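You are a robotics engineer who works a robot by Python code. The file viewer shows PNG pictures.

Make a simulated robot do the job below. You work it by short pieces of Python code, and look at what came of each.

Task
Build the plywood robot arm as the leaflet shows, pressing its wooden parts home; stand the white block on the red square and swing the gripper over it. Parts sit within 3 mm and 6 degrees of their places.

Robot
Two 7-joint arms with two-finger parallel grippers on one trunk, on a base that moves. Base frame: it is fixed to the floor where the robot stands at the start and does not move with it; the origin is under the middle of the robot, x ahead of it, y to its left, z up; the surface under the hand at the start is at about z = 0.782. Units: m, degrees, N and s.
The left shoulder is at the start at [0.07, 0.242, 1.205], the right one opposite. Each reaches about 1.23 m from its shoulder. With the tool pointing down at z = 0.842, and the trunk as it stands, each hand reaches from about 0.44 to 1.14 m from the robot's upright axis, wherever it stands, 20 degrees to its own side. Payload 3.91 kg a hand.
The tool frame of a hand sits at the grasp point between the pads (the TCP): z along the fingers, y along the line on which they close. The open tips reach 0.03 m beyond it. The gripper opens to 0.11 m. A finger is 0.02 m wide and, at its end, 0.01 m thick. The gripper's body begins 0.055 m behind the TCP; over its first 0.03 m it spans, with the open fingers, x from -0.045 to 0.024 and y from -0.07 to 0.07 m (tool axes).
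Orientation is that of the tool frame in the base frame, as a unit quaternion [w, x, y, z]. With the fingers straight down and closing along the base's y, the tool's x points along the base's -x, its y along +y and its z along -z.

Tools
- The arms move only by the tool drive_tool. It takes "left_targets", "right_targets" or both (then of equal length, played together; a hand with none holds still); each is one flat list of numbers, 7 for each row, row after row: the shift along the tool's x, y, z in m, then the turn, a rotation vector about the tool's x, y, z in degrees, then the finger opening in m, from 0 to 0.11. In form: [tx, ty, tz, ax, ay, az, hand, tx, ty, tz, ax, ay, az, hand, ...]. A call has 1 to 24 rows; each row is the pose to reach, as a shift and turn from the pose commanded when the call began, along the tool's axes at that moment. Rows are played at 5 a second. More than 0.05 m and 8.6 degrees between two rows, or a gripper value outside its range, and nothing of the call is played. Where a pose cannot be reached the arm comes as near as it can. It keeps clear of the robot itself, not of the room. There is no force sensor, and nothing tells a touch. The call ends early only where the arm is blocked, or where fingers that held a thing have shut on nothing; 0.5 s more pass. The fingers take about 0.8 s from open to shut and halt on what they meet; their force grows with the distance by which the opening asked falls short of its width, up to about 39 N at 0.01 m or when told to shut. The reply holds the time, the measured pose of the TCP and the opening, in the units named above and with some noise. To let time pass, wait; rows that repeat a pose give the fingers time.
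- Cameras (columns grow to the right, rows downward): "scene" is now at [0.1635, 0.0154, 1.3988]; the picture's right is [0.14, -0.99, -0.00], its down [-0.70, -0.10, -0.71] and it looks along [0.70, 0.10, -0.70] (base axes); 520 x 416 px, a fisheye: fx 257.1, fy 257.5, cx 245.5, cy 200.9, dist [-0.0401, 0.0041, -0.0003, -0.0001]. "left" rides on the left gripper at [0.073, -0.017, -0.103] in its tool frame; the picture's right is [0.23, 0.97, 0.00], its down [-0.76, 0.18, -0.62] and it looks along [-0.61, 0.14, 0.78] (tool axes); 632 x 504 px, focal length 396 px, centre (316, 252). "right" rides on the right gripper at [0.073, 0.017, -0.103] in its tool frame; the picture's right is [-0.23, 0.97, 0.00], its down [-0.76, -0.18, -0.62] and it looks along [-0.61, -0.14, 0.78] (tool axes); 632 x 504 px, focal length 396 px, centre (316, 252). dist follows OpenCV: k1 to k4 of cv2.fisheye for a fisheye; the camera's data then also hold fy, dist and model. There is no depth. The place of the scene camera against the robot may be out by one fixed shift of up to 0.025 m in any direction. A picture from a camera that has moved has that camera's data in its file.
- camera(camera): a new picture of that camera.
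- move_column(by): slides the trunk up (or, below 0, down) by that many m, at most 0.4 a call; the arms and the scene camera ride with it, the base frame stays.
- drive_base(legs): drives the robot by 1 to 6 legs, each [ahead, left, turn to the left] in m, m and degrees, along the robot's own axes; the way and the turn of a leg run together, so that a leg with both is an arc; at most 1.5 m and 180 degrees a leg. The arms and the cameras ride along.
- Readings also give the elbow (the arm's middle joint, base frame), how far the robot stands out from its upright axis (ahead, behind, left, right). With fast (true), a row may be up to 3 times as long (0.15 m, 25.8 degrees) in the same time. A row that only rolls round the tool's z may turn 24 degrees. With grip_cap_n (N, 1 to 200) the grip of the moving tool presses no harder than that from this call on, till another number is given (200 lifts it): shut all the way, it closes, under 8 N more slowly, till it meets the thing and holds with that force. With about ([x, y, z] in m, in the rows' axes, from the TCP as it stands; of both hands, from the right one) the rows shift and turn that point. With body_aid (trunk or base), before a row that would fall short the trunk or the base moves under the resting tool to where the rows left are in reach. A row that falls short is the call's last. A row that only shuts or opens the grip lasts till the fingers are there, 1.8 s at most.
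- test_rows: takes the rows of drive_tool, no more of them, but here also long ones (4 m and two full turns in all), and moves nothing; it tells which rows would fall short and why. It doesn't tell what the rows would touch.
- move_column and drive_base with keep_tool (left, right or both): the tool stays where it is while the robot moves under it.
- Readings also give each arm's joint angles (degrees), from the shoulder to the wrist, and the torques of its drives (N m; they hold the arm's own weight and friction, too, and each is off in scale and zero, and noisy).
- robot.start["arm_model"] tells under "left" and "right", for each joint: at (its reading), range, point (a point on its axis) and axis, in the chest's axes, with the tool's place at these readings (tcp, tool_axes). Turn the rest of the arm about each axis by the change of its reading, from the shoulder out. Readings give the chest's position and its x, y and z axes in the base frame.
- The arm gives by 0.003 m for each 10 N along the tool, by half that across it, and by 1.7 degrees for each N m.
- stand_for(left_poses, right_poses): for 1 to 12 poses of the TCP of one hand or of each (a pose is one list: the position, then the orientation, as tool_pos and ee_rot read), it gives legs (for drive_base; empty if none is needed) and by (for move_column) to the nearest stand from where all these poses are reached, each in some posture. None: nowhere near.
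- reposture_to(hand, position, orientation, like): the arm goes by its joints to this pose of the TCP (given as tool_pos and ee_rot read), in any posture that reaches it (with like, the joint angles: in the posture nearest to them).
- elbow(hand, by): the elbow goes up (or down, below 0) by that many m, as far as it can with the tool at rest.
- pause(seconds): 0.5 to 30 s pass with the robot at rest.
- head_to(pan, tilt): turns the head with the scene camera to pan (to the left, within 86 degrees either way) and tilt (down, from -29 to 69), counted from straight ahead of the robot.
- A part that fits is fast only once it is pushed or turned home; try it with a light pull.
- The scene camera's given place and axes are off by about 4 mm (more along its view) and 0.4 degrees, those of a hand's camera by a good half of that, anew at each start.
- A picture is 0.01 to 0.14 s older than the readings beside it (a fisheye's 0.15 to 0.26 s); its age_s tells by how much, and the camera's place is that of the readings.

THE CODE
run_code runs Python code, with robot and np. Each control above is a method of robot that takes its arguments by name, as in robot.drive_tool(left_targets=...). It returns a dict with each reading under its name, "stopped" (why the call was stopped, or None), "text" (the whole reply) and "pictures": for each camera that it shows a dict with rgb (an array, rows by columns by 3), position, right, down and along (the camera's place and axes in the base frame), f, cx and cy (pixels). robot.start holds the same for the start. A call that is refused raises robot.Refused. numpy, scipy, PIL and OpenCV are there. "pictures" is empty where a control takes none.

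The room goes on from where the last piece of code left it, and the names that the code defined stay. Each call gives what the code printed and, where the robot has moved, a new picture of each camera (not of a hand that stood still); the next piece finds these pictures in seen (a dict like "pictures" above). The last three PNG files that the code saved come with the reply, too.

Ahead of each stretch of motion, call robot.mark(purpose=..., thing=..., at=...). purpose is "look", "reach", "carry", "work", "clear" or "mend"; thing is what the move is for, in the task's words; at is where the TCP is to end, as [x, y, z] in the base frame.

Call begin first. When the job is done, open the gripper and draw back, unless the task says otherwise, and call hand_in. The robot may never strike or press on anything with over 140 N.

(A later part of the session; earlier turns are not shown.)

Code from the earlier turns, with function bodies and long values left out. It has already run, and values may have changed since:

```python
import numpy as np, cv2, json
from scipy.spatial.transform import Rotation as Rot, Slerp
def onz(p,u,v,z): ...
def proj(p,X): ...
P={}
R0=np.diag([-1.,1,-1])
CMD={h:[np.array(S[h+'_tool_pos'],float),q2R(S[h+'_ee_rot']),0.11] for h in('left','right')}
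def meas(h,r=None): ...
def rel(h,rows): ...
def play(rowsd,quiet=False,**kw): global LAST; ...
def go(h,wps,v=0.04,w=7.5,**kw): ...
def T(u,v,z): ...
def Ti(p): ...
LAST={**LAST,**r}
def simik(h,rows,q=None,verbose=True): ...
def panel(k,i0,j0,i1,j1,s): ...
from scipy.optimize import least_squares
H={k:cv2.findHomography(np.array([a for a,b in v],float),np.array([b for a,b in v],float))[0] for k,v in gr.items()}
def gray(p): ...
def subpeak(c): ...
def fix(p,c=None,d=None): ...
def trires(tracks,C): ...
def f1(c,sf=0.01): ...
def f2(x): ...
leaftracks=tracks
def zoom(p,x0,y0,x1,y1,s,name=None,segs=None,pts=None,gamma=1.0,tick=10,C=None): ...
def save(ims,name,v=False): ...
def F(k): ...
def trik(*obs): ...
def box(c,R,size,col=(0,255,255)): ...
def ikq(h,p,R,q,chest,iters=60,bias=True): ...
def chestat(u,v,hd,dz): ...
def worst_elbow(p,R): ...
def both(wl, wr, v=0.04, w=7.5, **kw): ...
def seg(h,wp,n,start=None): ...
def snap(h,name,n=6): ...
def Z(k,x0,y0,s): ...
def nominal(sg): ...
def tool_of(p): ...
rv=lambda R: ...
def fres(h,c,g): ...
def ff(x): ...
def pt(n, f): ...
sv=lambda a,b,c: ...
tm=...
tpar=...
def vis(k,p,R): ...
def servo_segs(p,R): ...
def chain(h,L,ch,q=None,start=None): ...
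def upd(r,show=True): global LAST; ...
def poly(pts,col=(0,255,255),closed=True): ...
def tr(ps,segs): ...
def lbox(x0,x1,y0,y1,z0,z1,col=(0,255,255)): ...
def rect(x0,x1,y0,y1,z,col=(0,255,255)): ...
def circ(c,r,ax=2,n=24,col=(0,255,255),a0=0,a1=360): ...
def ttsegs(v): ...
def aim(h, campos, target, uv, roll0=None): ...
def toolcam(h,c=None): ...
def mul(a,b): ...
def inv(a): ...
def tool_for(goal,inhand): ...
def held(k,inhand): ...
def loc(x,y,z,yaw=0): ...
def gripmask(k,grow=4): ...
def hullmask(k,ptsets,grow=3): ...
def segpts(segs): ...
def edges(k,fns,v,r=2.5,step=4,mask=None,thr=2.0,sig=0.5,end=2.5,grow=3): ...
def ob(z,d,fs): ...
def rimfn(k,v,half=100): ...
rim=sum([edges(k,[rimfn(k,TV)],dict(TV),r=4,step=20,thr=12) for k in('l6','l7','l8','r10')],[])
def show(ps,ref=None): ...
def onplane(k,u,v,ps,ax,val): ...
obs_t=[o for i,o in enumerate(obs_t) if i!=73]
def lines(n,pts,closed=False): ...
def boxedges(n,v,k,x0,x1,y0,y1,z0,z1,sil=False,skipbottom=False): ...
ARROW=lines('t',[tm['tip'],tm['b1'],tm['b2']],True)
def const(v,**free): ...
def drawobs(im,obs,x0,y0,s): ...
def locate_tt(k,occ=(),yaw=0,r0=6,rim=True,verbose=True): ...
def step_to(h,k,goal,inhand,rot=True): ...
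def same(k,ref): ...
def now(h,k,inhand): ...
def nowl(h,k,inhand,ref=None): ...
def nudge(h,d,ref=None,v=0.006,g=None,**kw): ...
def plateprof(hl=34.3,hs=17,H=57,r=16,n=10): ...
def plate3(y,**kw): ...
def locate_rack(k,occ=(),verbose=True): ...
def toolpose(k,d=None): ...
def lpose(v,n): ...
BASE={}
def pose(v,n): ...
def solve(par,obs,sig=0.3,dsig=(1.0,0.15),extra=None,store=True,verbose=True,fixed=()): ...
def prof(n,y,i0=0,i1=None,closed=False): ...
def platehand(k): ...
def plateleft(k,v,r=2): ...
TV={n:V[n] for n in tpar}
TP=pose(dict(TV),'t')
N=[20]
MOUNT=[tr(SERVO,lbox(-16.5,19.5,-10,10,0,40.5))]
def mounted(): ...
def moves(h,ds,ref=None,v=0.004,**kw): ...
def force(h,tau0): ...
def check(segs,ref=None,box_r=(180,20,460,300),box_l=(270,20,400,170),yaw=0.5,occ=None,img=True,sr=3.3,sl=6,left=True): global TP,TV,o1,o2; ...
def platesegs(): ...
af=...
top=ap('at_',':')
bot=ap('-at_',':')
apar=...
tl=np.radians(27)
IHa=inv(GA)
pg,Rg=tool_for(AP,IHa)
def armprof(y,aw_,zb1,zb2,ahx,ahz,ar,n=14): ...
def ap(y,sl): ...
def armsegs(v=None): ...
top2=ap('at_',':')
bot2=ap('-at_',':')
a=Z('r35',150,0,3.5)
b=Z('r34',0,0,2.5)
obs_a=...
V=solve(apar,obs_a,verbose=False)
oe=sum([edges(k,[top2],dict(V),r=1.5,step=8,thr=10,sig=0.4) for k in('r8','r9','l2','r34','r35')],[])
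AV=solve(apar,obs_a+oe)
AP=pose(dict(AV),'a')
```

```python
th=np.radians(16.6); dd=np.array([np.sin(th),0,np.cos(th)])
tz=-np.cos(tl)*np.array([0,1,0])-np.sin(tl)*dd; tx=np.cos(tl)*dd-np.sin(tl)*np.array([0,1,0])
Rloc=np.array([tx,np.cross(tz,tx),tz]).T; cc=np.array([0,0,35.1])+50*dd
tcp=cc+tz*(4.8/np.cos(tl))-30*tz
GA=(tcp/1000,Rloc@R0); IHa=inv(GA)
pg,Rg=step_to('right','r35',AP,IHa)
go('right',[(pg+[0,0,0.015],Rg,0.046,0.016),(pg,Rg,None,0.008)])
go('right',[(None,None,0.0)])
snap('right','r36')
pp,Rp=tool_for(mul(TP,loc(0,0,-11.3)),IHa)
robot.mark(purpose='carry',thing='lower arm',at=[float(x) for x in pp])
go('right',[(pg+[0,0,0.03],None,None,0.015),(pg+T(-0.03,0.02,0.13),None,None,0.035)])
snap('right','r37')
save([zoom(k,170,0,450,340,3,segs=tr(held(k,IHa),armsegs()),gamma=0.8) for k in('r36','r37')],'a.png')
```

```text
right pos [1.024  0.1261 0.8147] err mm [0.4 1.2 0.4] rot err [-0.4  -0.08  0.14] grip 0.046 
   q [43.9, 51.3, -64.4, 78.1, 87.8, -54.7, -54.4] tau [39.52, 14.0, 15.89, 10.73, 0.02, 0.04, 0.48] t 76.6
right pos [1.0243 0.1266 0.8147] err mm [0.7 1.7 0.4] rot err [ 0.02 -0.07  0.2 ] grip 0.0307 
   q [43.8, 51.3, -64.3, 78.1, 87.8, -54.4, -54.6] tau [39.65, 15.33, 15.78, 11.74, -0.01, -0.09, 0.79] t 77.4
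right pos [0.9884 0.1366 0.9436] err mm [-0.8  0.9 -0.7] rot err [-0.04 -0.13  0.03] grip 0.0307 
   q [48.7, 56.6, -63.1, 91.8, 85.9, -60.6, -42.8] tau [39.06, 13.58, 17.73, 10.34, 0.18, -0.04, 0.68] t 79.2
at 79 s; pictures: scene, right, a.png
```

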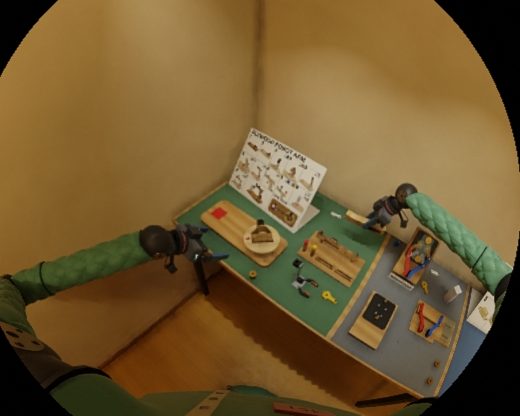

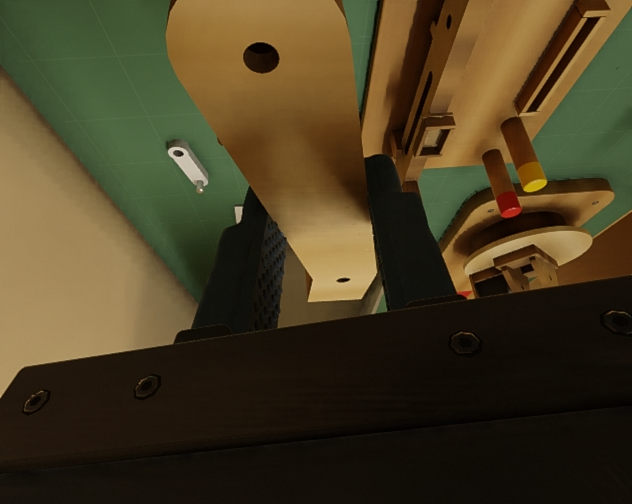

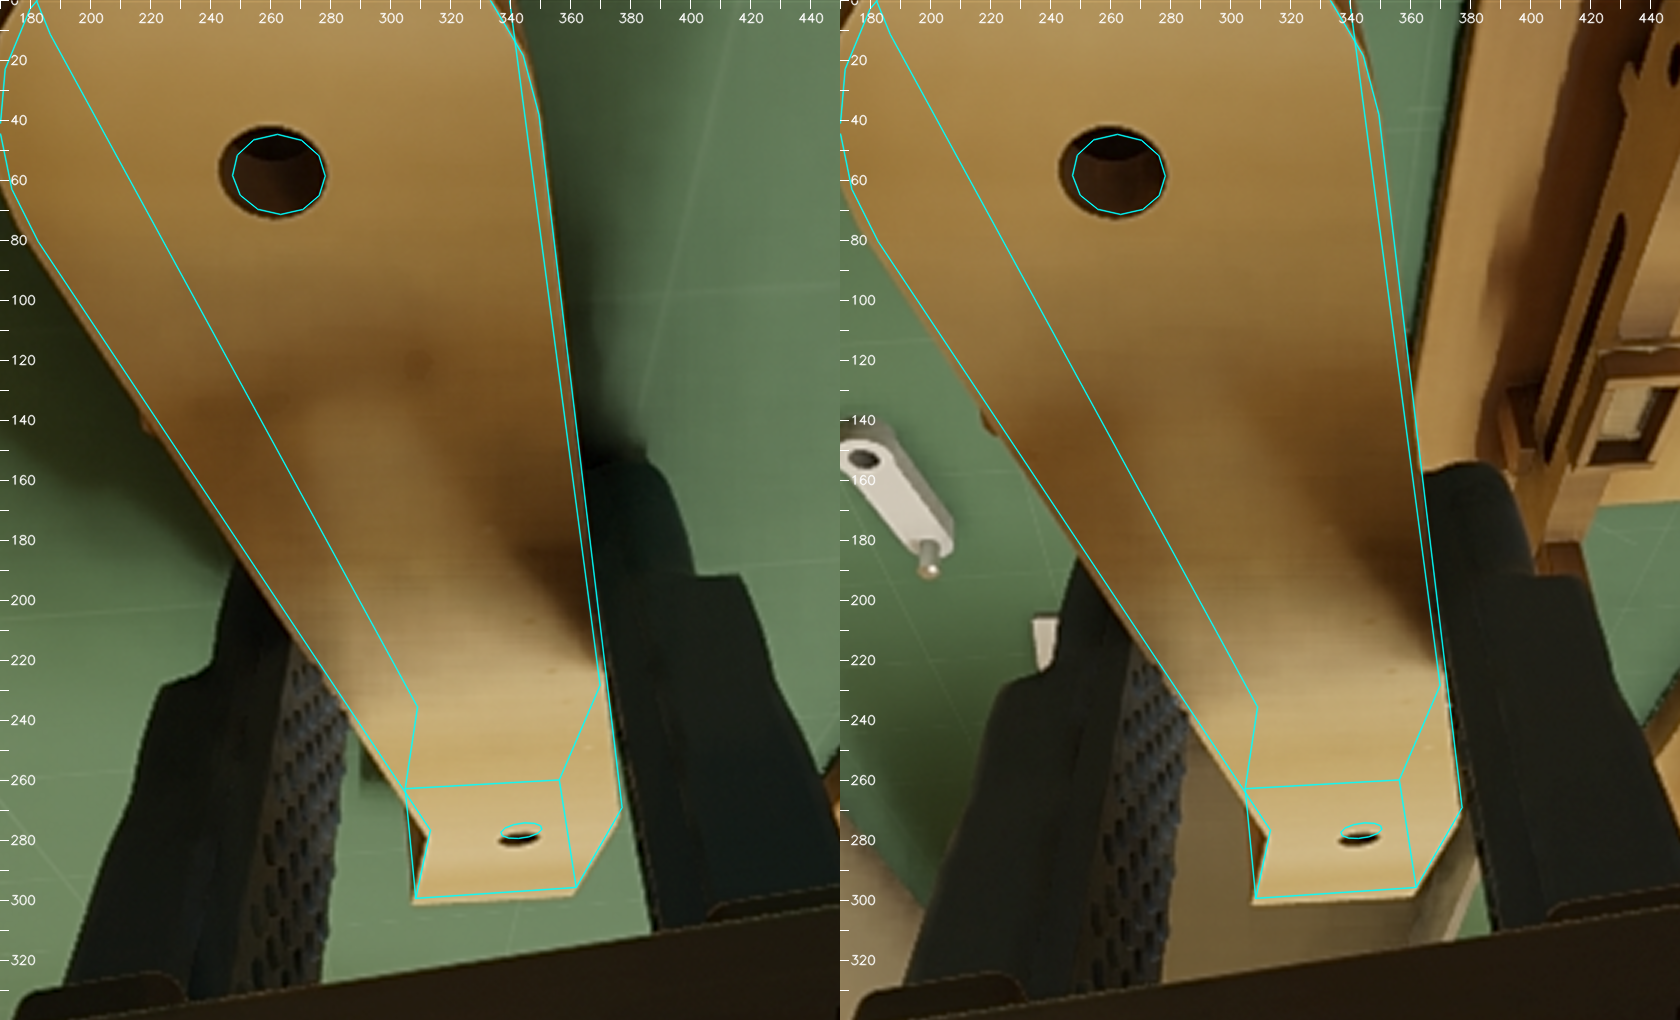

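```python
ASH={n:AV[n] for n in('aw_','zb1','zb2','ahx','ahz','ar','at_','ah1')}
HOLD={'a':'r37'}; BASE['a']=IHa[1].copy()
AH={**ASH,**dict(zip(('ax','ay','az'),IHa[0]*1000)),'ayaw':0,'arx':0,'ary':0,'hr':3.5}
def afns(): return [pt('a','armprof(at_,aw_,zb1,zb2,ahx,ahz,ar,40)'),pt('a','circ((ahx,at_,ahz),hr,1,32)')]
def inhand_arm(k,v,verbose=True):
    HOLD['a']=k
    for r_ in(4,1.5):
        g=P[k]['grip']; P[k]['grip']=0.11
        o=edges(k,afns(),dict(v),r=r_,step=7,thr=10,sig=0.3,grow=0)+(edges(k,[pt('a','circ((0,at_,ah1),hr,1,32)')],dict(v),r=r_,step=3,thr=10,sig=0.4,grow=0) if r_<2 else []); P[k]['grip']=g
        v=solve(const(AH,ax=2,ay=2,az=2,ayaw=0.7,arx=0.5,ary=1,hr=0.2),o,fixed=(k,),verbose=verbose and r_<2)
    return v,o
AH,oa=inhand_arm('r37',AH); IH=lpose(AH,'a'); show(IH,IHa)
p_,R_=tool_for(mul(TP,loc(0,0,56)),IH)
c,Rc,_=CMD['right']; rvv=Rot.from_matrix(Rc.T@R_).as_rotvec(); print(np.degrees(np.linalg.norm(rvv)))
def bez(pts,n):
    pts=np.array(pts,float); out=[]
    for s_ in np.arange(1,n+1)/n:
        q=pts.copy()
        while len(q)>1: q=q[:-1]*(1-s_)+q[1:]*s_
        out.append(q[0])
    return out
def curve(h,ctrl,R1,n,g=None,rs=(0,1)):
    c,Rc,g0=CMD[h]; rvv=Rot.from_matrix(Rc.T@R1).as_rotvec(); g=g0 if g is None else g
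    return [(q,Rc@Rot.from_rotvec(rvv*np.clip(((i+1)/n-rs[0])/(rs[1]-rs[0]),0,1)).as_matrix(),g0+(g-g0)*(i+1)/n) for i,q in enumerate(bez([c]+list(ctrl),n))]
rows=curve('right',[T(0.85,-0.08,1.03),p_+[0.01,-0.03,0.04],p_],R_,16,rs=(0,0.85))
for q,R,_ in rows[::2]:
    ps=mul((q,R@R0),IH); print(Ti(q),'foot',Ti(ps[0]),'top',Ti(mul(ps,loc(38,0,166))[0]),'wrist',Ti(q-0.19*R[:,2]))
print(robot.test_rows(right_targets=rel('right',rows))['text']); simik('right',rows)
lt,lR_=meas('left'); print('left tips',[Ti(lt+lR_@[0,s_*0.065,0.03]) for s_ in(-1,1)],'right body',[Ti(p_+R_@[x,s_*0.07,-0.07]) for s_ in(-1,1) for x in(-0.045,0.024)])
```

```text
ax=74.22±0.04, ay=-10.43±0.04, az=-60.38±0.05, ayaw=-0.77±0.16, arx=-0.02±0.05, ary=-0.20±0.02, hr=3.42±0.02 | n 122 rms px 0.32
[0.75 1.83 1.1 ] ypr [-0.77 -0.2  -0.02]
152.6194933067382
[ 0.9617 -0.1332  0.9594] foot [ 0.9425 -0.0429  0.9321] top [ 0.9892 -0.2061  0.946 ] wrist [ 0.9679 -0.2058  1.1349]
[ 0.91   -0.0965  0.9843] foot [ 0.8773 -0.0175  0.9402] top [ 0.9573 -0.1598  0.9887] wrist [ 0.8865 -0.1506  1.1649]
[ 0.8601 -0.0521  1.0022] foot [0.822  0.0111 0.9404] top [ 0.9185 -0.0993  1.027 ] wrist [ 0.8029 -0.0963  1.1779]
[ 0.8138 -0.0037  1.0136] foot [0.7794 0.0415 0.9359] top [ 0.8732 -0.0307  1.0583] wrist [ 0.7242 -0.0481  1.1752]
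[0.773 0.045 1.019] foot [0.7507 0.0726 0.9295] top [0.8228 0.0389 1.08  ] wrist [ 0.657  -0.0098  1.1592]
[0.7394 0.09   1.0186] foot [0.736  0.1033 0.9234] top [0.7709 0.1028 1.09  ] wrist [0.6073 0.0165 1.1336]
[0.7151 0.1278 1.013 ] foot [0.7342 0.1321 0.9188] top [0.722  0.1543 1.0872] wrist [0.5793 0.0297 1.1027]
[0.7018 0.1544 1.0025] foot [0.728  0.1573 0.9099] top [0.7007 0.1837 1.0759] wrist [0.5675 0.0484 1.0851]
every row is in reach
right end q [  74.   25. -109.  111.    0.  -81.  -93.] elbow(T) [ 0.8153 -0.3445  1.253 ] max elbow v -0.3444833941612679 min elbow z 1.2131387996359646 max err 7.957255291553019e-06
left tips [array([0.5198, 0.1271, 0.9762]), array([0.5456, 0.2545, 0.9763])] right body [array([0.5961, 0.1465, 0.9674]), array([0.6047, 0.1814, 1.0262]), array([0.6935, 0.0544, 1.0078]), array([0.7021, 0.0894, 1.0667])]
at 79 s; pictures: scene
```

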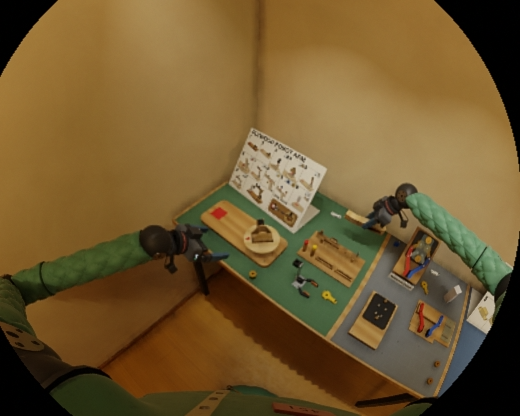

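```python
play({'right':rows})
N[0]=37
k,e=check(armsegs(),box_r=(150,60,560,340),box_l=(240,20,400,280),sr=2.6,sl=3.6)
```

```text
Traceback (most recent call last):
  File "code61", line 2, in <module>
    play({'right':rows})
    ~~~~^^^^^^^^^^^^^^^^
  File "code3", line 39, in play
    r=robot.drive_tool(**{h+'_targets':rel(h,rs[i:i+24]) for h,rs in rowsd.items()},**kw)
Refused: row 1 steps farther than a row can; nothing moved
at 79 s; pictures: scene
```

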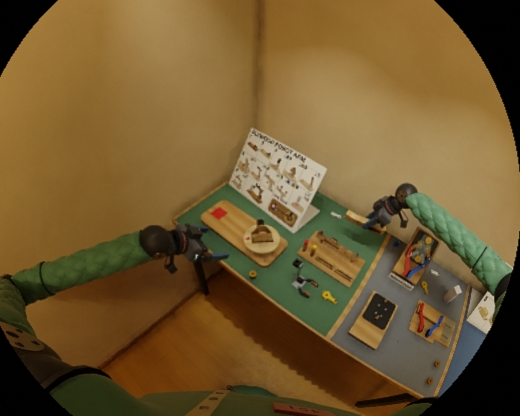

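```python
rows=curve('right',[T(0.85,-0.08,1.03),p_+[0.01,-0.03,0.04],p_],R_,22,rs=(0,0.86))
play({'right':rows})
N[0]=37
k,e=check(armsegs(),box_r=(150,60,560,340),box_l=(240,20,400,280),sr=2.6,sl=3.6)
```

```text
right pos [0.6256 0.3529 0.9966] err mm [-0.6  0.7  1.1] rot err [ 0.09 -0.02  0.02] grip 0.0305 
   q [74.3, 24.5, -110.1, 111.2, -0.2, -81.4, -92.1] tau [45.35, -5.12, 15.96, 10.19, -1.24, -0.77, 0.68] t 84.8
r38 1 [ 0.21 -0.11  0.02 -0.   -0.01 -0.  ] tyaw 152.17 l38 31 [-1.07 -0.01  1.33  0.12  0.09 -0.01]
[ 1.56 -0.29 55.1 ] ypr [-0.05 -0.04 -0.  ]
at 85 s; pictures: scene, right, b.png
```

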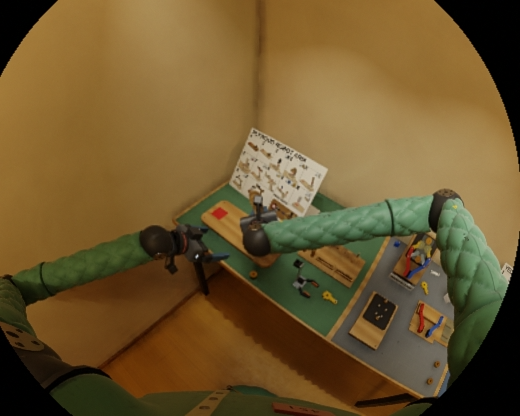

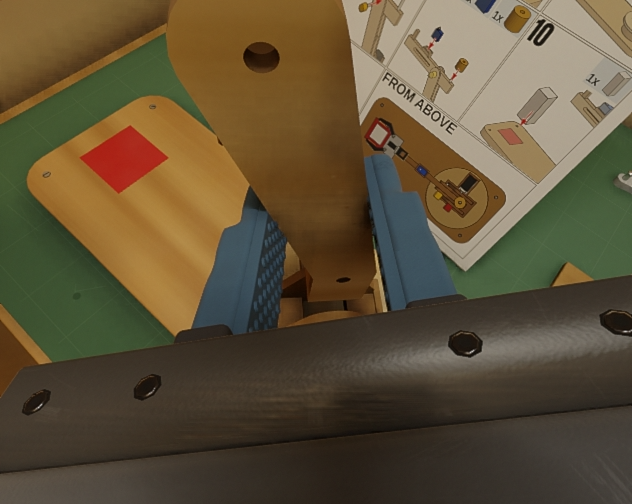

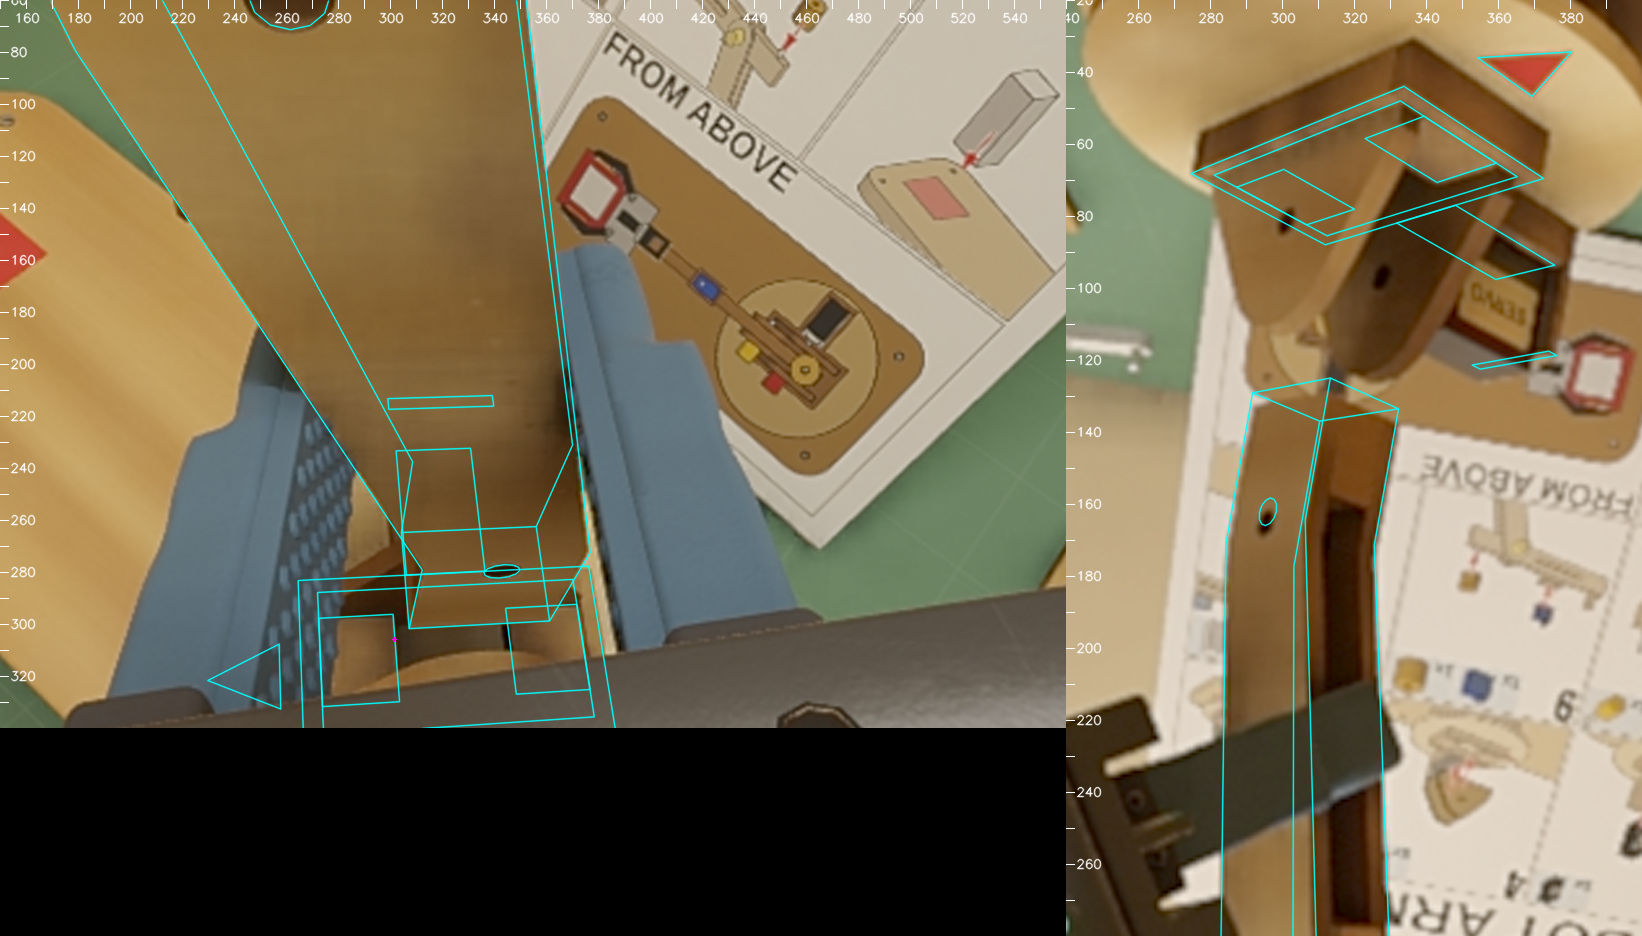

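```python
ks=['l4','l5','l0','l3','l2']
def f2(x): return np.r_[trires(leaftracks,{k:fix(P[k],None,x[6*i:6*i+6]) for i,k in enumerate(ks)})[0].ravel()/0.15,(x.reshape(-1,6)/[.7,.7,.7,.1,.1,.1]).ravel()]
r=least_squares(f2,np.zeros(30),loss='soft_l1')
for i,k in enumerate(ks): P[k]['delta']=r.x[6*i:6*i+6]
X=trires(leaftracks,{k:F(k) for k in ks})[1]; c=X.mean(0); n=np.linalg.svd(X-c)[2][2]; n*=np.sign(n[2]); print('plane rms mm',np.std((X-c)@n)*1000)
e1=np.cross([0,0,1],n); e1/=np.linalg.norm(e1); BASE['L']=np.array([e1,np.cross(n,e1),n]).T
LV0=dict(Lx=c[0]*1000,Ly=c[1]*1000,Lz=c[2]*1000,Lyaw=0,Lrx=0,Lry=0,Ls=1); LV=dict(LV0)
RES=0.7; gx,gy=np.meshgrid(np.arange(-260,230,RES),np.arange(180,-190,-RES))
for k,g in dict(l4=0.0405,l5=0.0405,l0=0.11,l2=0.11,l3=0.11).items(): P[k]['grip']=g
def ortho(k,v,occ=()):
    p,R=pose(dict(v),'L'); Xw=p+np.c_[gx.ravel(),gy.ravel(),0*gx.ravel()]*v['Ls']@R.T/1000; c=F(k)
    uv=proj(c,Xw).astype(np.float32); uv[(Xw-c['position'])@c['along']<0.02]=-99
    mx,my=uv[:,0].reshape(gx.shape),uv[:,1].reshape(gx.shape)
    m=gripmask(k)|hullmask(k,occ)
    return cv2.remap(gray(P[k]),mx,my,cv2.INTER_CUBIC),cv2.remap(m,mx,my,cv2.INTER_NEAREST,borderValue=1)
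LM=[]; hw=11
for k in('l0','l5','l4','l3'):
    im,m=ortho(k,LV0); p,R=pose(dict(LV0),'L')
    ok=cv2.erode(1-m,np.ones((2*hw+3,2*hw+3),np.uint8))
    for x,y in cv2.goodFeaturesToTrack(cv2.GaussianBlur(im,(0,0),1.5),150,0.02,20,mask=ok,blockSize=11).reshape(-1,2).astype(int):
        uv=proj(F(k),p+R@[gx[y,x],gy[y,x],0]/1000)[0]; ij=np.linalg.solve(H[k],[*uv,1]); ij=ij[:2]/ij[2]
        if not(0.06<ij[0]<4.94 and 0.08<ij[1]<3.2) or any(np.hypot(x-a,y-b)<18 for a,b,_,_ in LM): continue
        LM.append((x,y,cv2.GaussianBlur(im,(0,0),0.7)[y-hw:y+hw+1,x-hw:x+hw+1].copy(),pt('L',f'({gx[y,x]}*Ls,{gy[y,x]}*Ls,0)')))
print(len(LM))
def leafobs(k,occ=(),r=9,thr=0.88,nmax=45):
    im,m=ortho(k,LV,occ); p,R=pose(dict(LV),'L'); out=[]
    for x,y,t,fn in LM:
        if m[y-hw-2:y+hw+3,x-hw-2:x+hw+3].any(): continue
        s_=subpeak(cv2.matchTemplate(im[y-hw-r:y+hw+r+1,x-hw-r:x+hw+r+1],t,cv2.TM_CCOEFF_NORMED))
        if s_ and s_[2]>thr:
            uv=proj(F(k),p+R@np.array([gx[y,x]+(s_[0]-r)*RES,gy[y,x]-(s_[1]-r)*RES,0])*LV['Ls']/1000)[0]; out.append((k,float(uv[0]),float(uv[1]),fn,0.25))
    if len(out)>nmax: out=[out[i] for i in np.linspace(0,len(out)-1,nmax).astype(int)]
    return out
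TV0=dict(TV); TV['tyaw']=151.25; TP=pose(dict(TV),'t')
ob19=locate_tt('r19',[mounted()[0],segpts(tr(mul(TP,loc(1.2,-12.7,9)),platesegs()))],verbose=False)[1]; ob10=locate_tt('l10',[],rim=False,verbose=False)[1]
lo={k:leafobs(k) for k in('l10','r19','l0','l2','l4','l5')}; print({k:len(o) for k,o in lo.items()})
V=solve({**tpar,**const(LV0,Lx=3,Ly=3,Lz=3,Lyaw=.5,Lrx=.5,Lry=.5,Ls=0.01)},obs_t+rim+ob19+ob10+sum(lo.values(),[]),dsig=(0.8,0.1))
```

```text
plane rms mm 0.23443709468397944
134
{'l10': 45, 'r19': 4, 'l0': 41, 'l2': 34, 'l4': 45, 'l5': 45}
tx=651.40±0.38, ty=362.43±0.31, tz=846.34±0.57, tyaw=151.30±0.05, at=64.47±0.18, ab=45.59±0.12, aw=8.87±0.05, fh=11.19±0.08, sl_=34.76±0.10, bi=11.75±0.05, bl=15.18±0.06, ol=39.76±0.11, ow=22.62±0.07, so=18.96±0.06, po=14.10±0.06, pi=10.77±0.11, wo=63.91±0.17, wi=60.61±0.17, wh=23.57±0.17, dr=68.05±0.18, Lx=825.00±0.61, Ly=527.06±0.50, Lz=893.61±0.52, Lyaw=-0.09±0.04, Lrx=-0.04±0.06, Lry=0.02±0.05, Ls=1.00±0.00 | n 602 rms px 0.30
  large: 3 [(124, 'l8', 282.6, 205.6, [3.4]), (345, 'l10', 295.0, 80.8, [-1.5]), (364, 'l10', 310.7, 58.3, [-1.3])]
   l0 [-1.21 -0.63 -0.56  0.14  0.11  0.02]
   l10 [-1.07  0.3   1.22 -0.06  0.09  0.1 ]
   l2 [-0.32 -0.14  0.3   0.09  0.14 -0.09]
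   l4 [ 0.14  0.61  0.22  0.    0.01 -0.11]
   l5 [-0.97 -0.52 -0.71  0.04  0.07 -0.03]
   l6 [ 1.06 -0.5  -0.52  0.13 -0.02  0.03]
   l7 [ 0.19  0.28 -0.18  0.09 -0.02  0.09]
   l8 [ 0.51 -0.17  0.21  0.08  0.01  0.1 ]
   r10 [ 0.28  0.79 -0.3  -0.07  0.13 -0.01]
   r19 [ 1.41  0.04  0.55 -0.13  0.03 -0.06]
at 85 s; pictures: none, as the robot has not moved
```

```python
TV={n:V[n] for n in tpar}; LV={n:V[n] for n in LV0}; TV['tyaw']=152.17; TP=pose(dict(TV),'t')
def handocc(k):
    ps=held(k,loc(0,0,0)); g=P[k]['grip']*500
    return [segpts(tr(ps,b)) for b in(lbox(-11,11,g,g+11,-31,-10),lbox(-11,11,-g-11,-g,-31,-10),lbox(-12,12,g,g+18,-14,60),lbox(-12,12,-g-18,-g,-14,60),lbox(-26,47,-72,72,52,130))]
def ttobs(k,occ,v,r_=1.5,rim=True):
    ps=pose(dict(v),'t'); m=hullmask(k,occ); mp=m|hullmask(k,[segpts(tr(ps,lbox(-15,15,-65,-23,-12,0)+lbox(-15,15,-65,-60,0,24)))])
    o=edges(k,ARROW,dict(v),r=r_,step=3,mask=m,thr=10,end=5,sig=0.3)
    if rim: o+=edges(k,[rimfn(k,v,110)],dict(v),r=r_,step=12,mask=mp,thr=12,sig=0.4)
    fr=boxedges('t',v,k,'-ol','ol','-ow','ow','-fh',0,sil=r_>2)
    return o+edges(k,fr,dict(v),r=r_,step=7,mask=mp,thr=6)+edges(k,lines('t',[tm[n] for n in('wb','w','w2','w4','w3','w3b')]),dict(v),r=r_,step=6,mask=m,thr=6)
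def shoot():
    N[0]+=1; kr,kl='r%d'%N[0],'l%d'%N[0]; snap('right',kr,4);snap('left',kl,4); return kr,kl
def joint(kr,kl,n,pv,free,segs,pobs,occ=None,verbose=True,yaw=0.5,rs=(3,1.5),extra=None):
    """fit cameras, turntable angle and the held part n (params pv) together"""
    global TV,TP,IH,OBS
    HOLD.clear(); HOLD[n]=kr; v={**TV,**LV,**pv}; lo=None
    for r_ in rs:
        ps=pose(dict(v),n); oc=mounted()+[segpts(tr(ps,s_)) for s_ in(occ or [segs])]
        if lo is None: lo=leafobs(kr,oc,nmax=30)+leafobs(kl,oc+handocc(kr)+[segpts(tr(TP,lbox(-70,70,-70,70,-20,0)))],nmax=30)
        if r_==rs[0]: solve(const(v),lo,verbose=False)
        OBS=lo+ttobs(kr,oc,v,r_)+ttobs(kl,oc+handocc(kr),v,r_,False)+pobs(kr,kl,v,r_)
        v=solve({**const(TV,tyaw=yaw),**const(LV),**const(pv,**free)},OBS,verbose=verbose and r_==rs[-1])
        TP=pose({k:v[k] for k in TV},'t')
    TV['tyaw']=v['tyaw']; pv={k:v[k] for k in pv}; IH=lpose(pv,n); show(held(kr,IH))
    return pv,mul(inv(TP),held(kr,IH))[0]*1000
def armobs(kr,kl,v,r_):
    g=P[kr]['grip']; P[kr]['grip']=0.11; o=edges(kr,afns(),dict(v),r=r_,step=12,thr=10,sig=0.3,grow=0); P[kr]['grip']=g
    m=hullmask(kl,handocc(kr)+mounted()[2:3]+[segpts(tr(TP,lbox(-40,40,-23,23,-12,0)))])
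    return o+edges(kl,[ap('at_','-4:-2'),ap('at_','-3:-1'),ap('at_','-2:'),ap('-at_','0:2'),ap('-at_','1:3'),ap('at_','0:2')]+lines('a',['(aw_,at_,0)','(aw_,-at_,0)']),dict(v),r=r_,step=5,mask=m,thr=6,sig=0.4)+edges(kl,[pt('a','circ((0,at_,ah1),hr,1,16)')],dict(v),r=min(r_,2),step=2,end=0.5,mask=m,thr=8,sig=0.4)
def views(kr,kl,sg,br,bl,sr,sl,name='b.png',dots=True):
    save([drawobs(zoom(k,*b,s_,segs=sg,gamma=0.65),[o for o in OBS if o[0]==k and dots],*b[:2],s_) for k,b,s_ in((kr,br,sr),(kl,bl,sl))],name)
AH,e=joint('r38','l38','a',AH,dict(ax=.5,ay=.5,az=.5,ayaw=0.5,arx=0.3,ary=0.3),armsegs(),armobs)
views('r38','l38',tr(TP,ttsegs(TV)+MOUNT[1]+MOUNT[2])+tr(held('r38',IH),armsegs()),(230,60,560,340),(250,20,400,230),2.8,5)
```

```text
tyaw=152.36±0.16, ax=74.18±0.06, ay=-10.50±0.07, az=-60.60±0.07, ayaw=-0.25±0.19, arx=0.09±0.06, ary=-0.19±0.03 | n 208 rms px 0.33
  large: 1 [(181, 'l38', 330.6, 274.0, [-1.3])]
   l38 [-0.38  0.07  0.89  0.    0.11  0.05]
   r38 [ 0.96  1.01  2.59 -0.22  0.16 -0.04]
[ 2.34 -0.38 57.81] ypr [ 0.24 -0.09  0.37]
at 85 s; pictures: b.png
```

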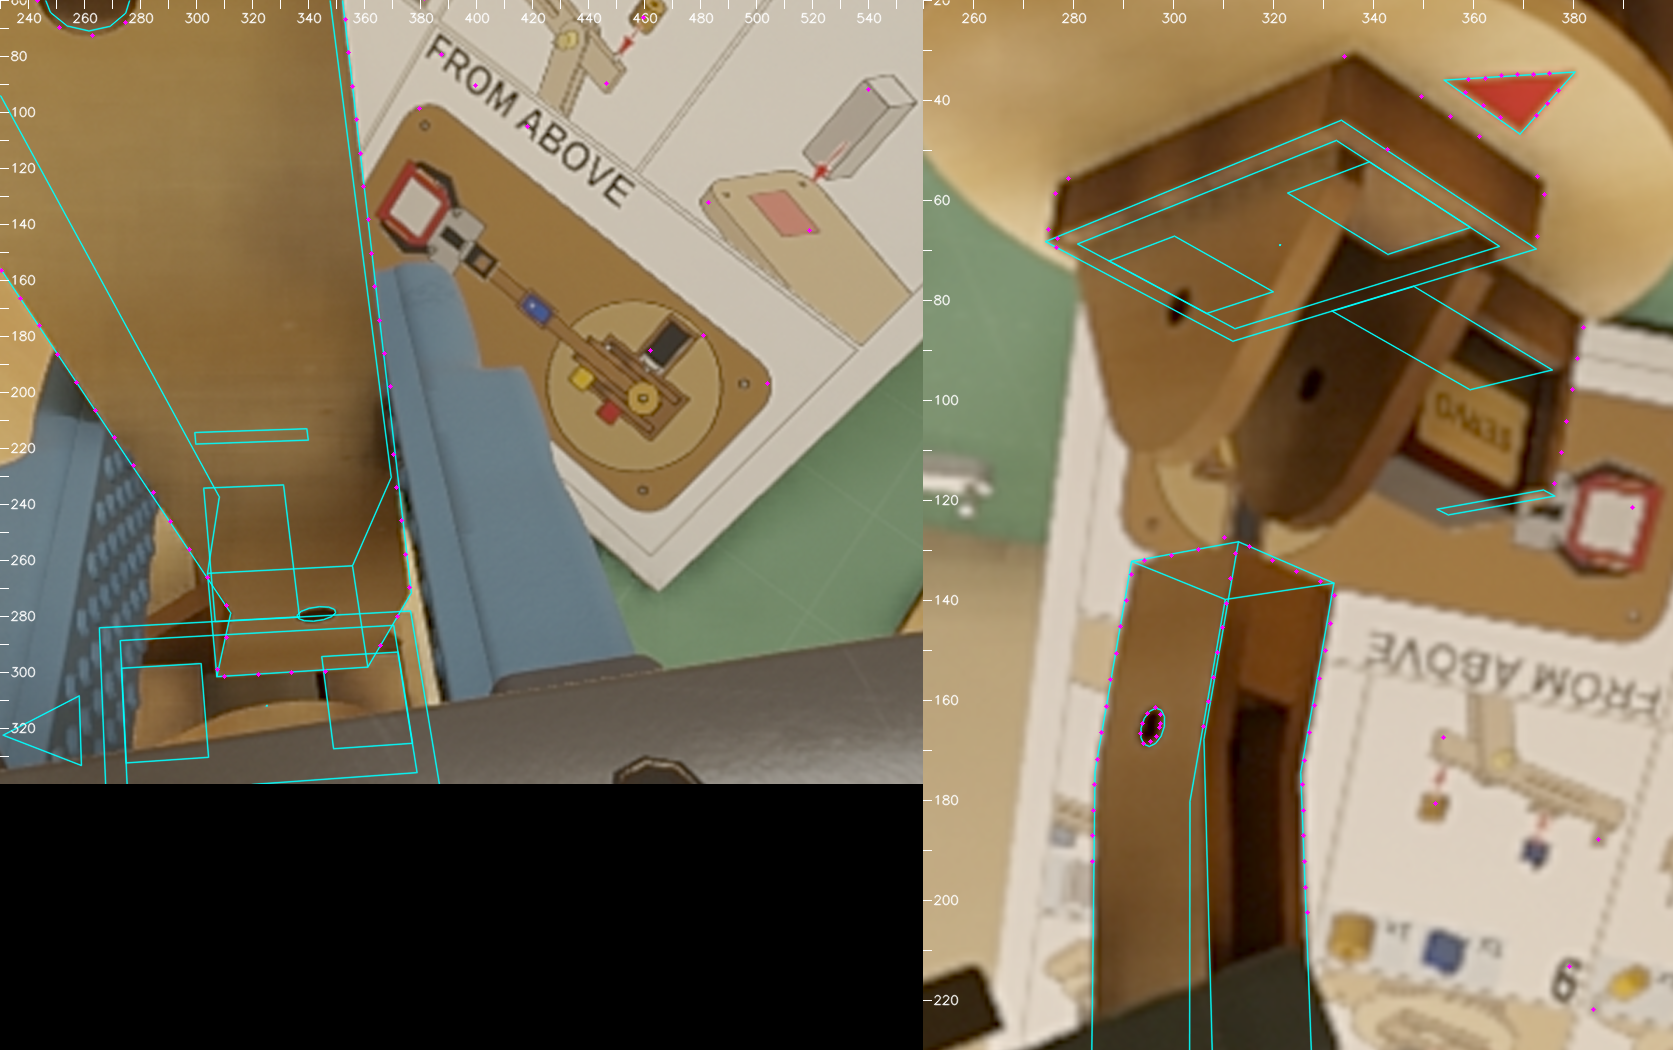

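```python
tau0=np.array(LAST['right_joint torques'])
p_,R_=step_to('right','r38',mul(TP,loc(0,0,41)),IH)
go('right',[(p_+[0,0,0.009],R_,None),(p_,R_,None)],v=0.005); force('right',tau0)
AFREE=dict(ax=.2,ay=.2,az=.2,ayaw=0.15,arx=0.15,ary=0.2)
kr,kl=shoot(); AH,e=joint(kr,kl,'a',AH,AFREE,armsegs(),armobs,verbose=False)
if e[2]<43.5:
    moves('right',[(-e[0],-e[1],-8),(-e[0],-e[1],3-e[2])],v=0.008); force('right',tau0)
    kr,kl=shoot(); AH,e=joint(kr,kl,'a',AH,AFREE,armsegs(),armobs)
views(kr,kl,tr(TP,ttsegs(TV))+tr(held(kr,IH),armsegs()),(230,60,560,340),(250,20,400,230),2.8,5)
```

```text
right pos [0.6261 0.3509 0.9788] err mm [-1.6  0.5  0.2] rot err [ 0.05 -0.05  0.18] grip 0.0305 
   q [73.1, 24.4, -110.8, 110.1, -2.1, -81.0, -91.3] tau [47.98, -4.63, 16.55, 11.18, -1.17, -0.69, 0.69] t 85.9
force by hand (turntable axes) [0.2 0.5 0.9]
[ 0.38  0.35 41.03] ypr [ 0.17  0.04 -0.22]
right pos [0.6273 0.3508 0.9415] err mm [-0.9  0.2  1. ] rot err [ 0.07 -0.01  0.32] grip 0.0305 
   q [70.6, 23.7, -111.8, 107.2, -4.7, -79.7, -89.9] tau [46.37, -5.43, 15.86, 10.48, -1.13, -0.63, 0.62] t 87.6
force by hand (turntable axes) [ 0.5 -0.2 -0.4]
tyaw=152.32±0.18, ax=74.22±0.09, ay=-10.34±0.09, az=-60.42±0.13, ayaw=-0.48±0.17, arx=0.08±0.07, ary=-0.14±0.04 | n 156 rms px 0.35
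  large: 2 [(107, 'r40', 358.5, 102.7, [-1.3]), (116, 'r40', 375.6, 246.1, [-1.6])]
   l40 [-0.64  0.51  3.21 -0.07  0.03  0.02]
   r40 [-0.93  0.23  0.23  0.13 -0.25  0.01]
[-0.71  0.95  1.42] ypr [ 0.13  0.27 -0.5 ]
at 88 s; pictures: scene, right, b.png
```

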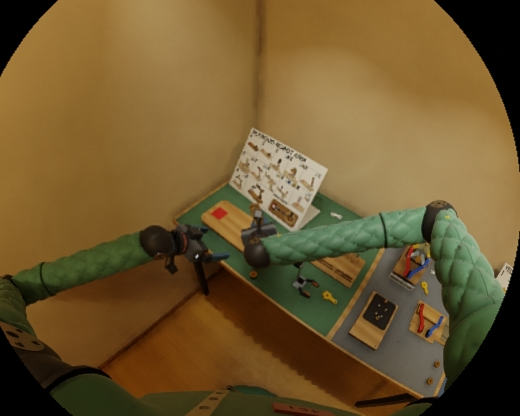

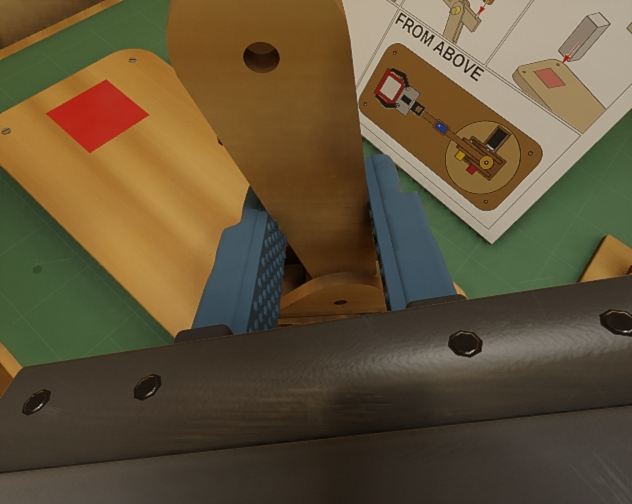

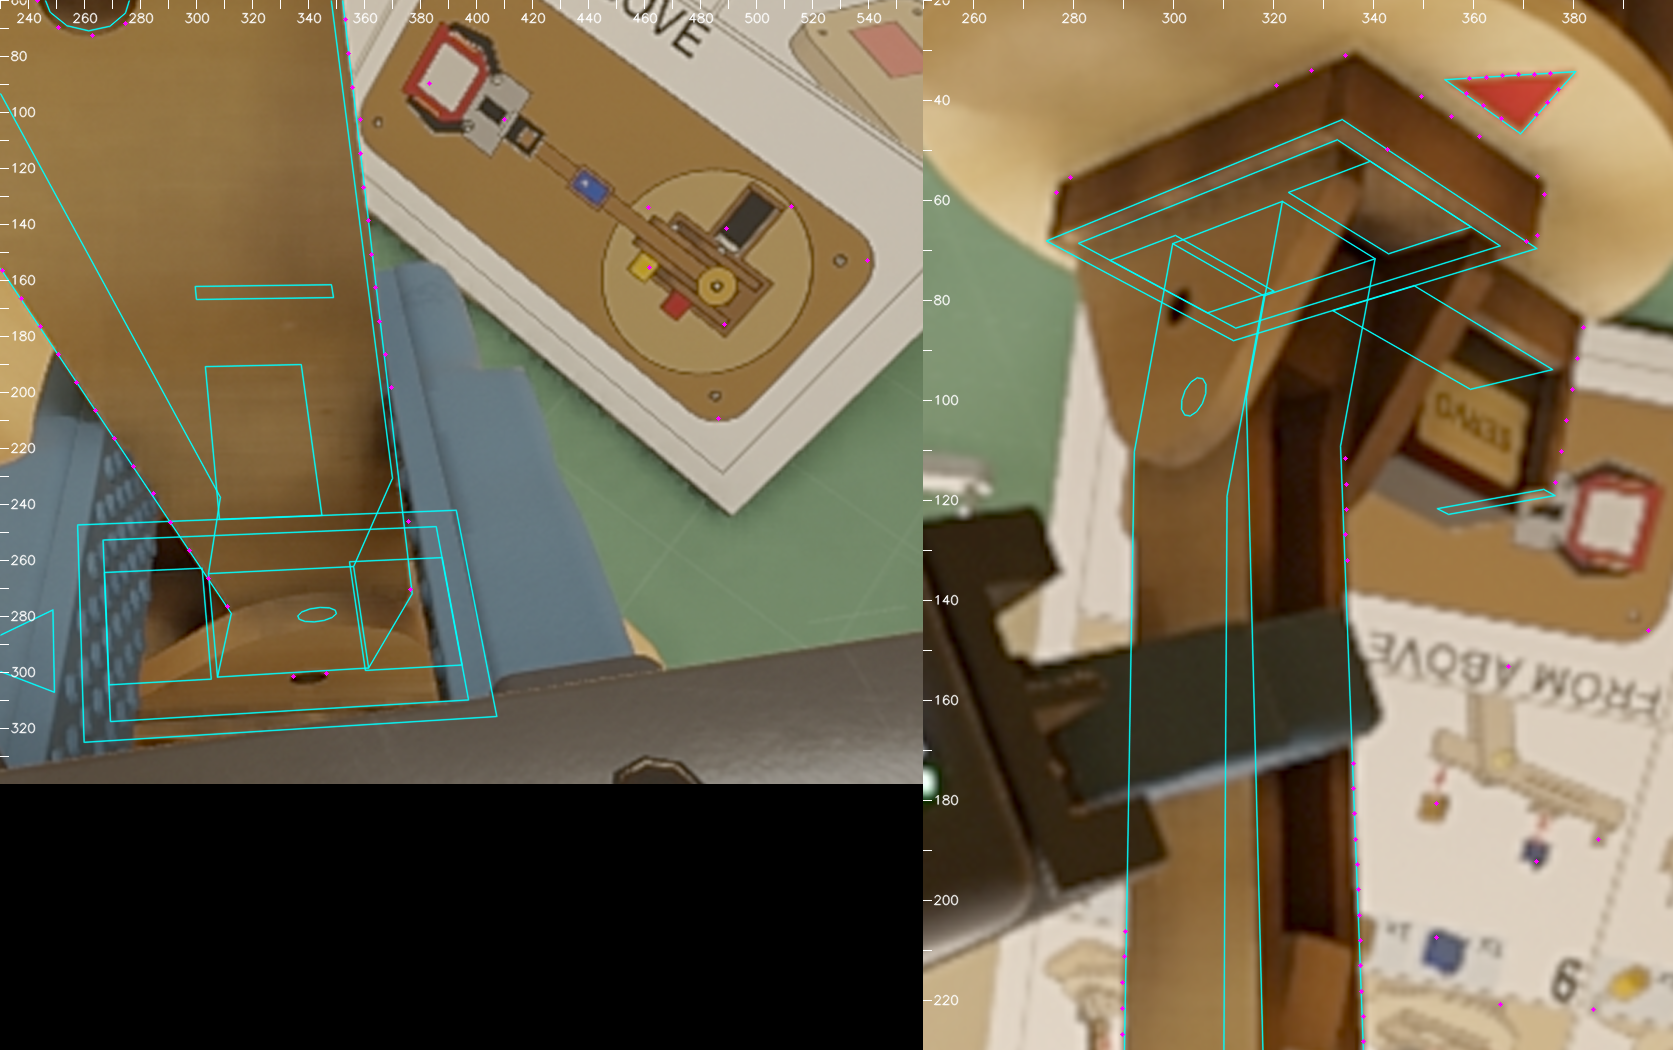

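```python
def addlm(k,occ,n=80,dist=14):
    im,m=ortho(k,LV,occ); ok=cv2.erode(1-m,np.ones((2*hw+3,2*hw+3),np.uint8)); p,R=pose(dict(LV),'L'); c=0
    for x,y in cv2.goodFeaturesToTrack(cv2.GaussianBlur(im,(0,0),1.2),n,0.01,dist,mask=ok,blockSize=9).reshape(-1,2).astype(int):
        uv=proj(F('l0'),p+R@[gx[y,x],gy[y,x],0]/1000)[0]; ij=np.linalg.solve(H['l0'],[*uv,1]); ij=ij[:2]/ij[2]
        if not(0.06<ij[0]<5.0 and 0.0<ij[1]<3.2) or any(np.hypot(x-a,y-b)<9 for a,b,_,_ in LM): continue
        LM.append((x,y,cv2.GaussianBlur(im,(0,0),0.7)[y-hw:y+hw+1,x-hw:x+hw+1].copy(),pt('L',f'({gx[y,x]}*Ls,{gy[y,x]}*Ls,0)'))); c+=1
    return c
print(addlm('r38',[segpts(tr(held('r38',IH),armsegs()))]))
print([trik(('r38',*a),('l38',*b)) for a,b in[((119,193),(597,36)),((168,157),(558,68))]])
RED=lines('b',['(bs,bs,0)','(bs,-bs,0)','(-bs,-bs,0)','(-bs,bs,0)'],True)
c4=np.array([onz(F('r38'),*uv,0.80) for uv in[(119,193),(168,157),(131,125),(80,157)]]); c=c4.mean(0)*1000
BV=dict(bx=c[0],by=c[1],bz=c[2],byaw=106.3,bs=25)
for r_ in(4,1.5):
    o=sum([edges(k,RED,dict(BV),r=r_,step=6,thr=10,sig=0.3) for k in('r38','r39','l38','l39','l10')],[])
    BV=solve(const(BV,bx=10,by=10,bz=10,byaw=3,bs=3),o,fixed=('r38','r39','l38','l39','l10'),verbose=r_<2)
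print('axis to square',np.hypot(BV['bx']-TV['tx'],BV['by']-TV['ty']),np.degrees(np.arctan2(BV['by']-TV['ty'],BV['bx']-TV['tx'])))
LV.update(BV)
HOLE1=pt('t','circ((0,18.3,18.8),3.4,1,16)')
def armobs(kr,kl,v,r_):
    fp=mounted()[2:3]; g=P[kr]['grip']; P[kr]['grip']=0.11; o=edges(kr,afns(),dict(v),r=r_,step=12,thr=10,sig=0.3,grow=0,mask=hullmask(kr,fp)); P[kr]['grip']=g
    m=hullmask(kl,handocc(kr)+fp+[segpts(tr(TP,lbox(-40,40,-23,23,-12,0)))])
    o+=edges(kl,[ap('at_','-4:-2'),ap('-at_','0:2'),ap('-at_','1:3')],dict(v),r=r_,step=5,mask=m,thr=6,sig=0.4)+edges(kl,[pt('a','circ((ahx,at_,ahz),hr,1,16)')],dict(v),r=min(r_,2),step=2,end=0.5,mask=m,thr=8,sig=0.4)
    for k in(kr,kl): o+=edges(k,RED,dict(v),r=r_,step=8,thr=10,sig=0.3)+edges(k,[HOLE1],dict(v),r=1.5,step=2,end=0.5,thr=8,sig=0.4,grow=0)
    return o
AH,e=joint(kr,kl,'a',AH,AFREE,armsegs(),armobs)
views(kr,kl,tr(TP,ttsegs(TV))+tr(held(kr,IH),armsegs()),(230,60,560,340),(250,20,400,290),2.8,3.8)
```

```text
19
[(array([0.567 , 0.5561, 0.8008]), [[-0.1, -0.1], [-0.1, -0.1]]), (array([0.6197, 0.5722, 0.8   ]), [[0.3, 0.3], [0.3, 0.3]])]
bx=585.32±0.05, by=590.47±0.08, bz=800.52±0.06, byaw=106.22±0.10, bs=27.74±0.03 | n 148 rms px 0.13
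axis to square 237.4137920668383 106.15890623952383
tyaw=152.34±0.14, ax=73.82±0.12, ay=-10.54±0.08, az=-60.94±0.16, ayaw=-0.52±0.13, arx=-0.20±0.09, ary=-0.23±0.04 | n 250 rms px 0.30
  large: 1 [(122, 'r40', 369.5, 197.8, [-1.4])]
   l40 [-0.26  0.77  2.67 -0.06 -0.02  0.02]
   r40 [-0.15  1.    2.24 -0.02  0.1  -0.07]
[-0.06  0.37  2.94] ypr [-0.01 -0.07 -0.49]
at 88 s; pictures: b.png
```

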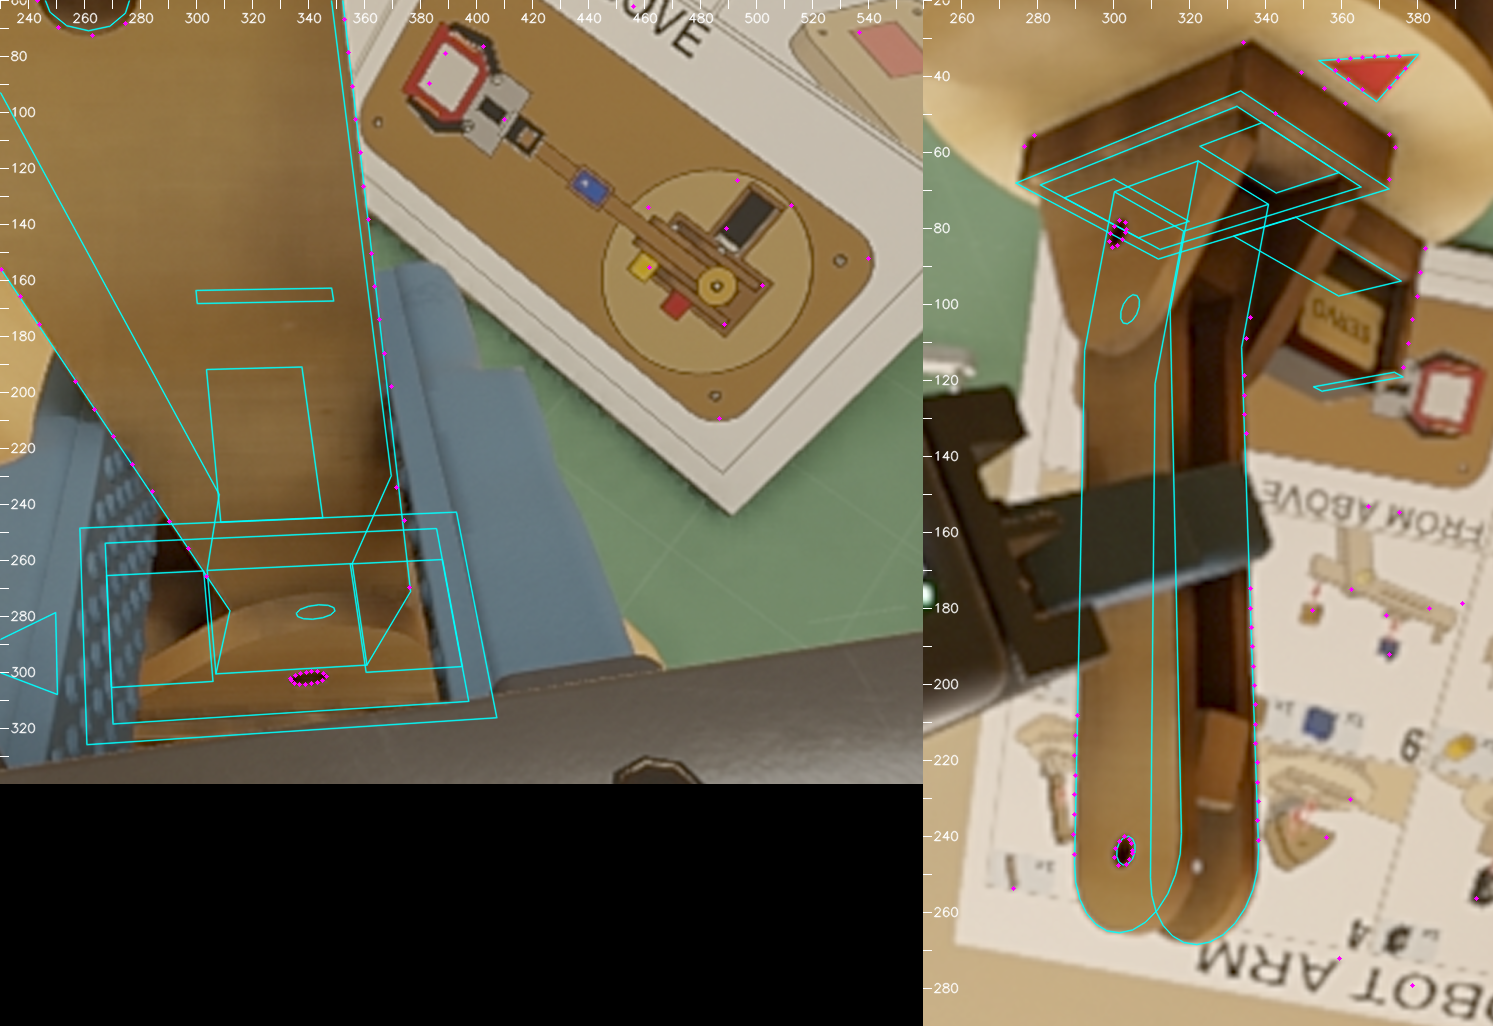

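```python
AH.update(ax=74.2,ay=-10.47,az=-60.55,ayaw=-0.5,arx=0.03,ary=-0.2); AFREE=dict(ax=.1,ay=.1,az=.1,ayaw=0.1,arx=0.06,ary=0.1)
tau0=np.array(LAST['right_joint torques'])
moves('right',[(0.1,-0.3,-8)],v=0.003); force('right',tau0)
kr,kl=shoot(); AH,e=joint(kr,kl,'a',AH,AFREE,armsegs(),armobs)
```

```text
right pos [0.6283 0.3509 0.9327] err mm [0.1 0.  0.2] rot err [0.13 0.01 0.24] grip 0.0305 
   q [70.1, 23.6, -112.0, 106.5, -5.3, -79.3, -89.5] tau [46.15, -4.07, 15.91, 10.66, -0.94, -0.8, 0.58] t 88.4
force by hand (turntable axes) [-1.1  0.9 -0. ]
tyaw=152.26±0.15, ax=74.08±0.06, ay=-10.44±0.06, az=-60.58±0.08, ayaw=-0.52±0.09, arx=-0.01±0.04, ary=-0.19±0.03 | n 244 rms px 0.31
  large: 1 [(165, 'l41', 306.3, 232.6, [1.3])]
   l41 [-0.22  0.51  2.79 -0.06 -0.02  0.03]
   r41 [ 0.73  1.66  3.46 -0.3   0.01 -0.14]
[-0.51  0.77 -4.36] ypr [ 0.05 -0.02 -0.24]
at 88 s; pictures: scene, right
```

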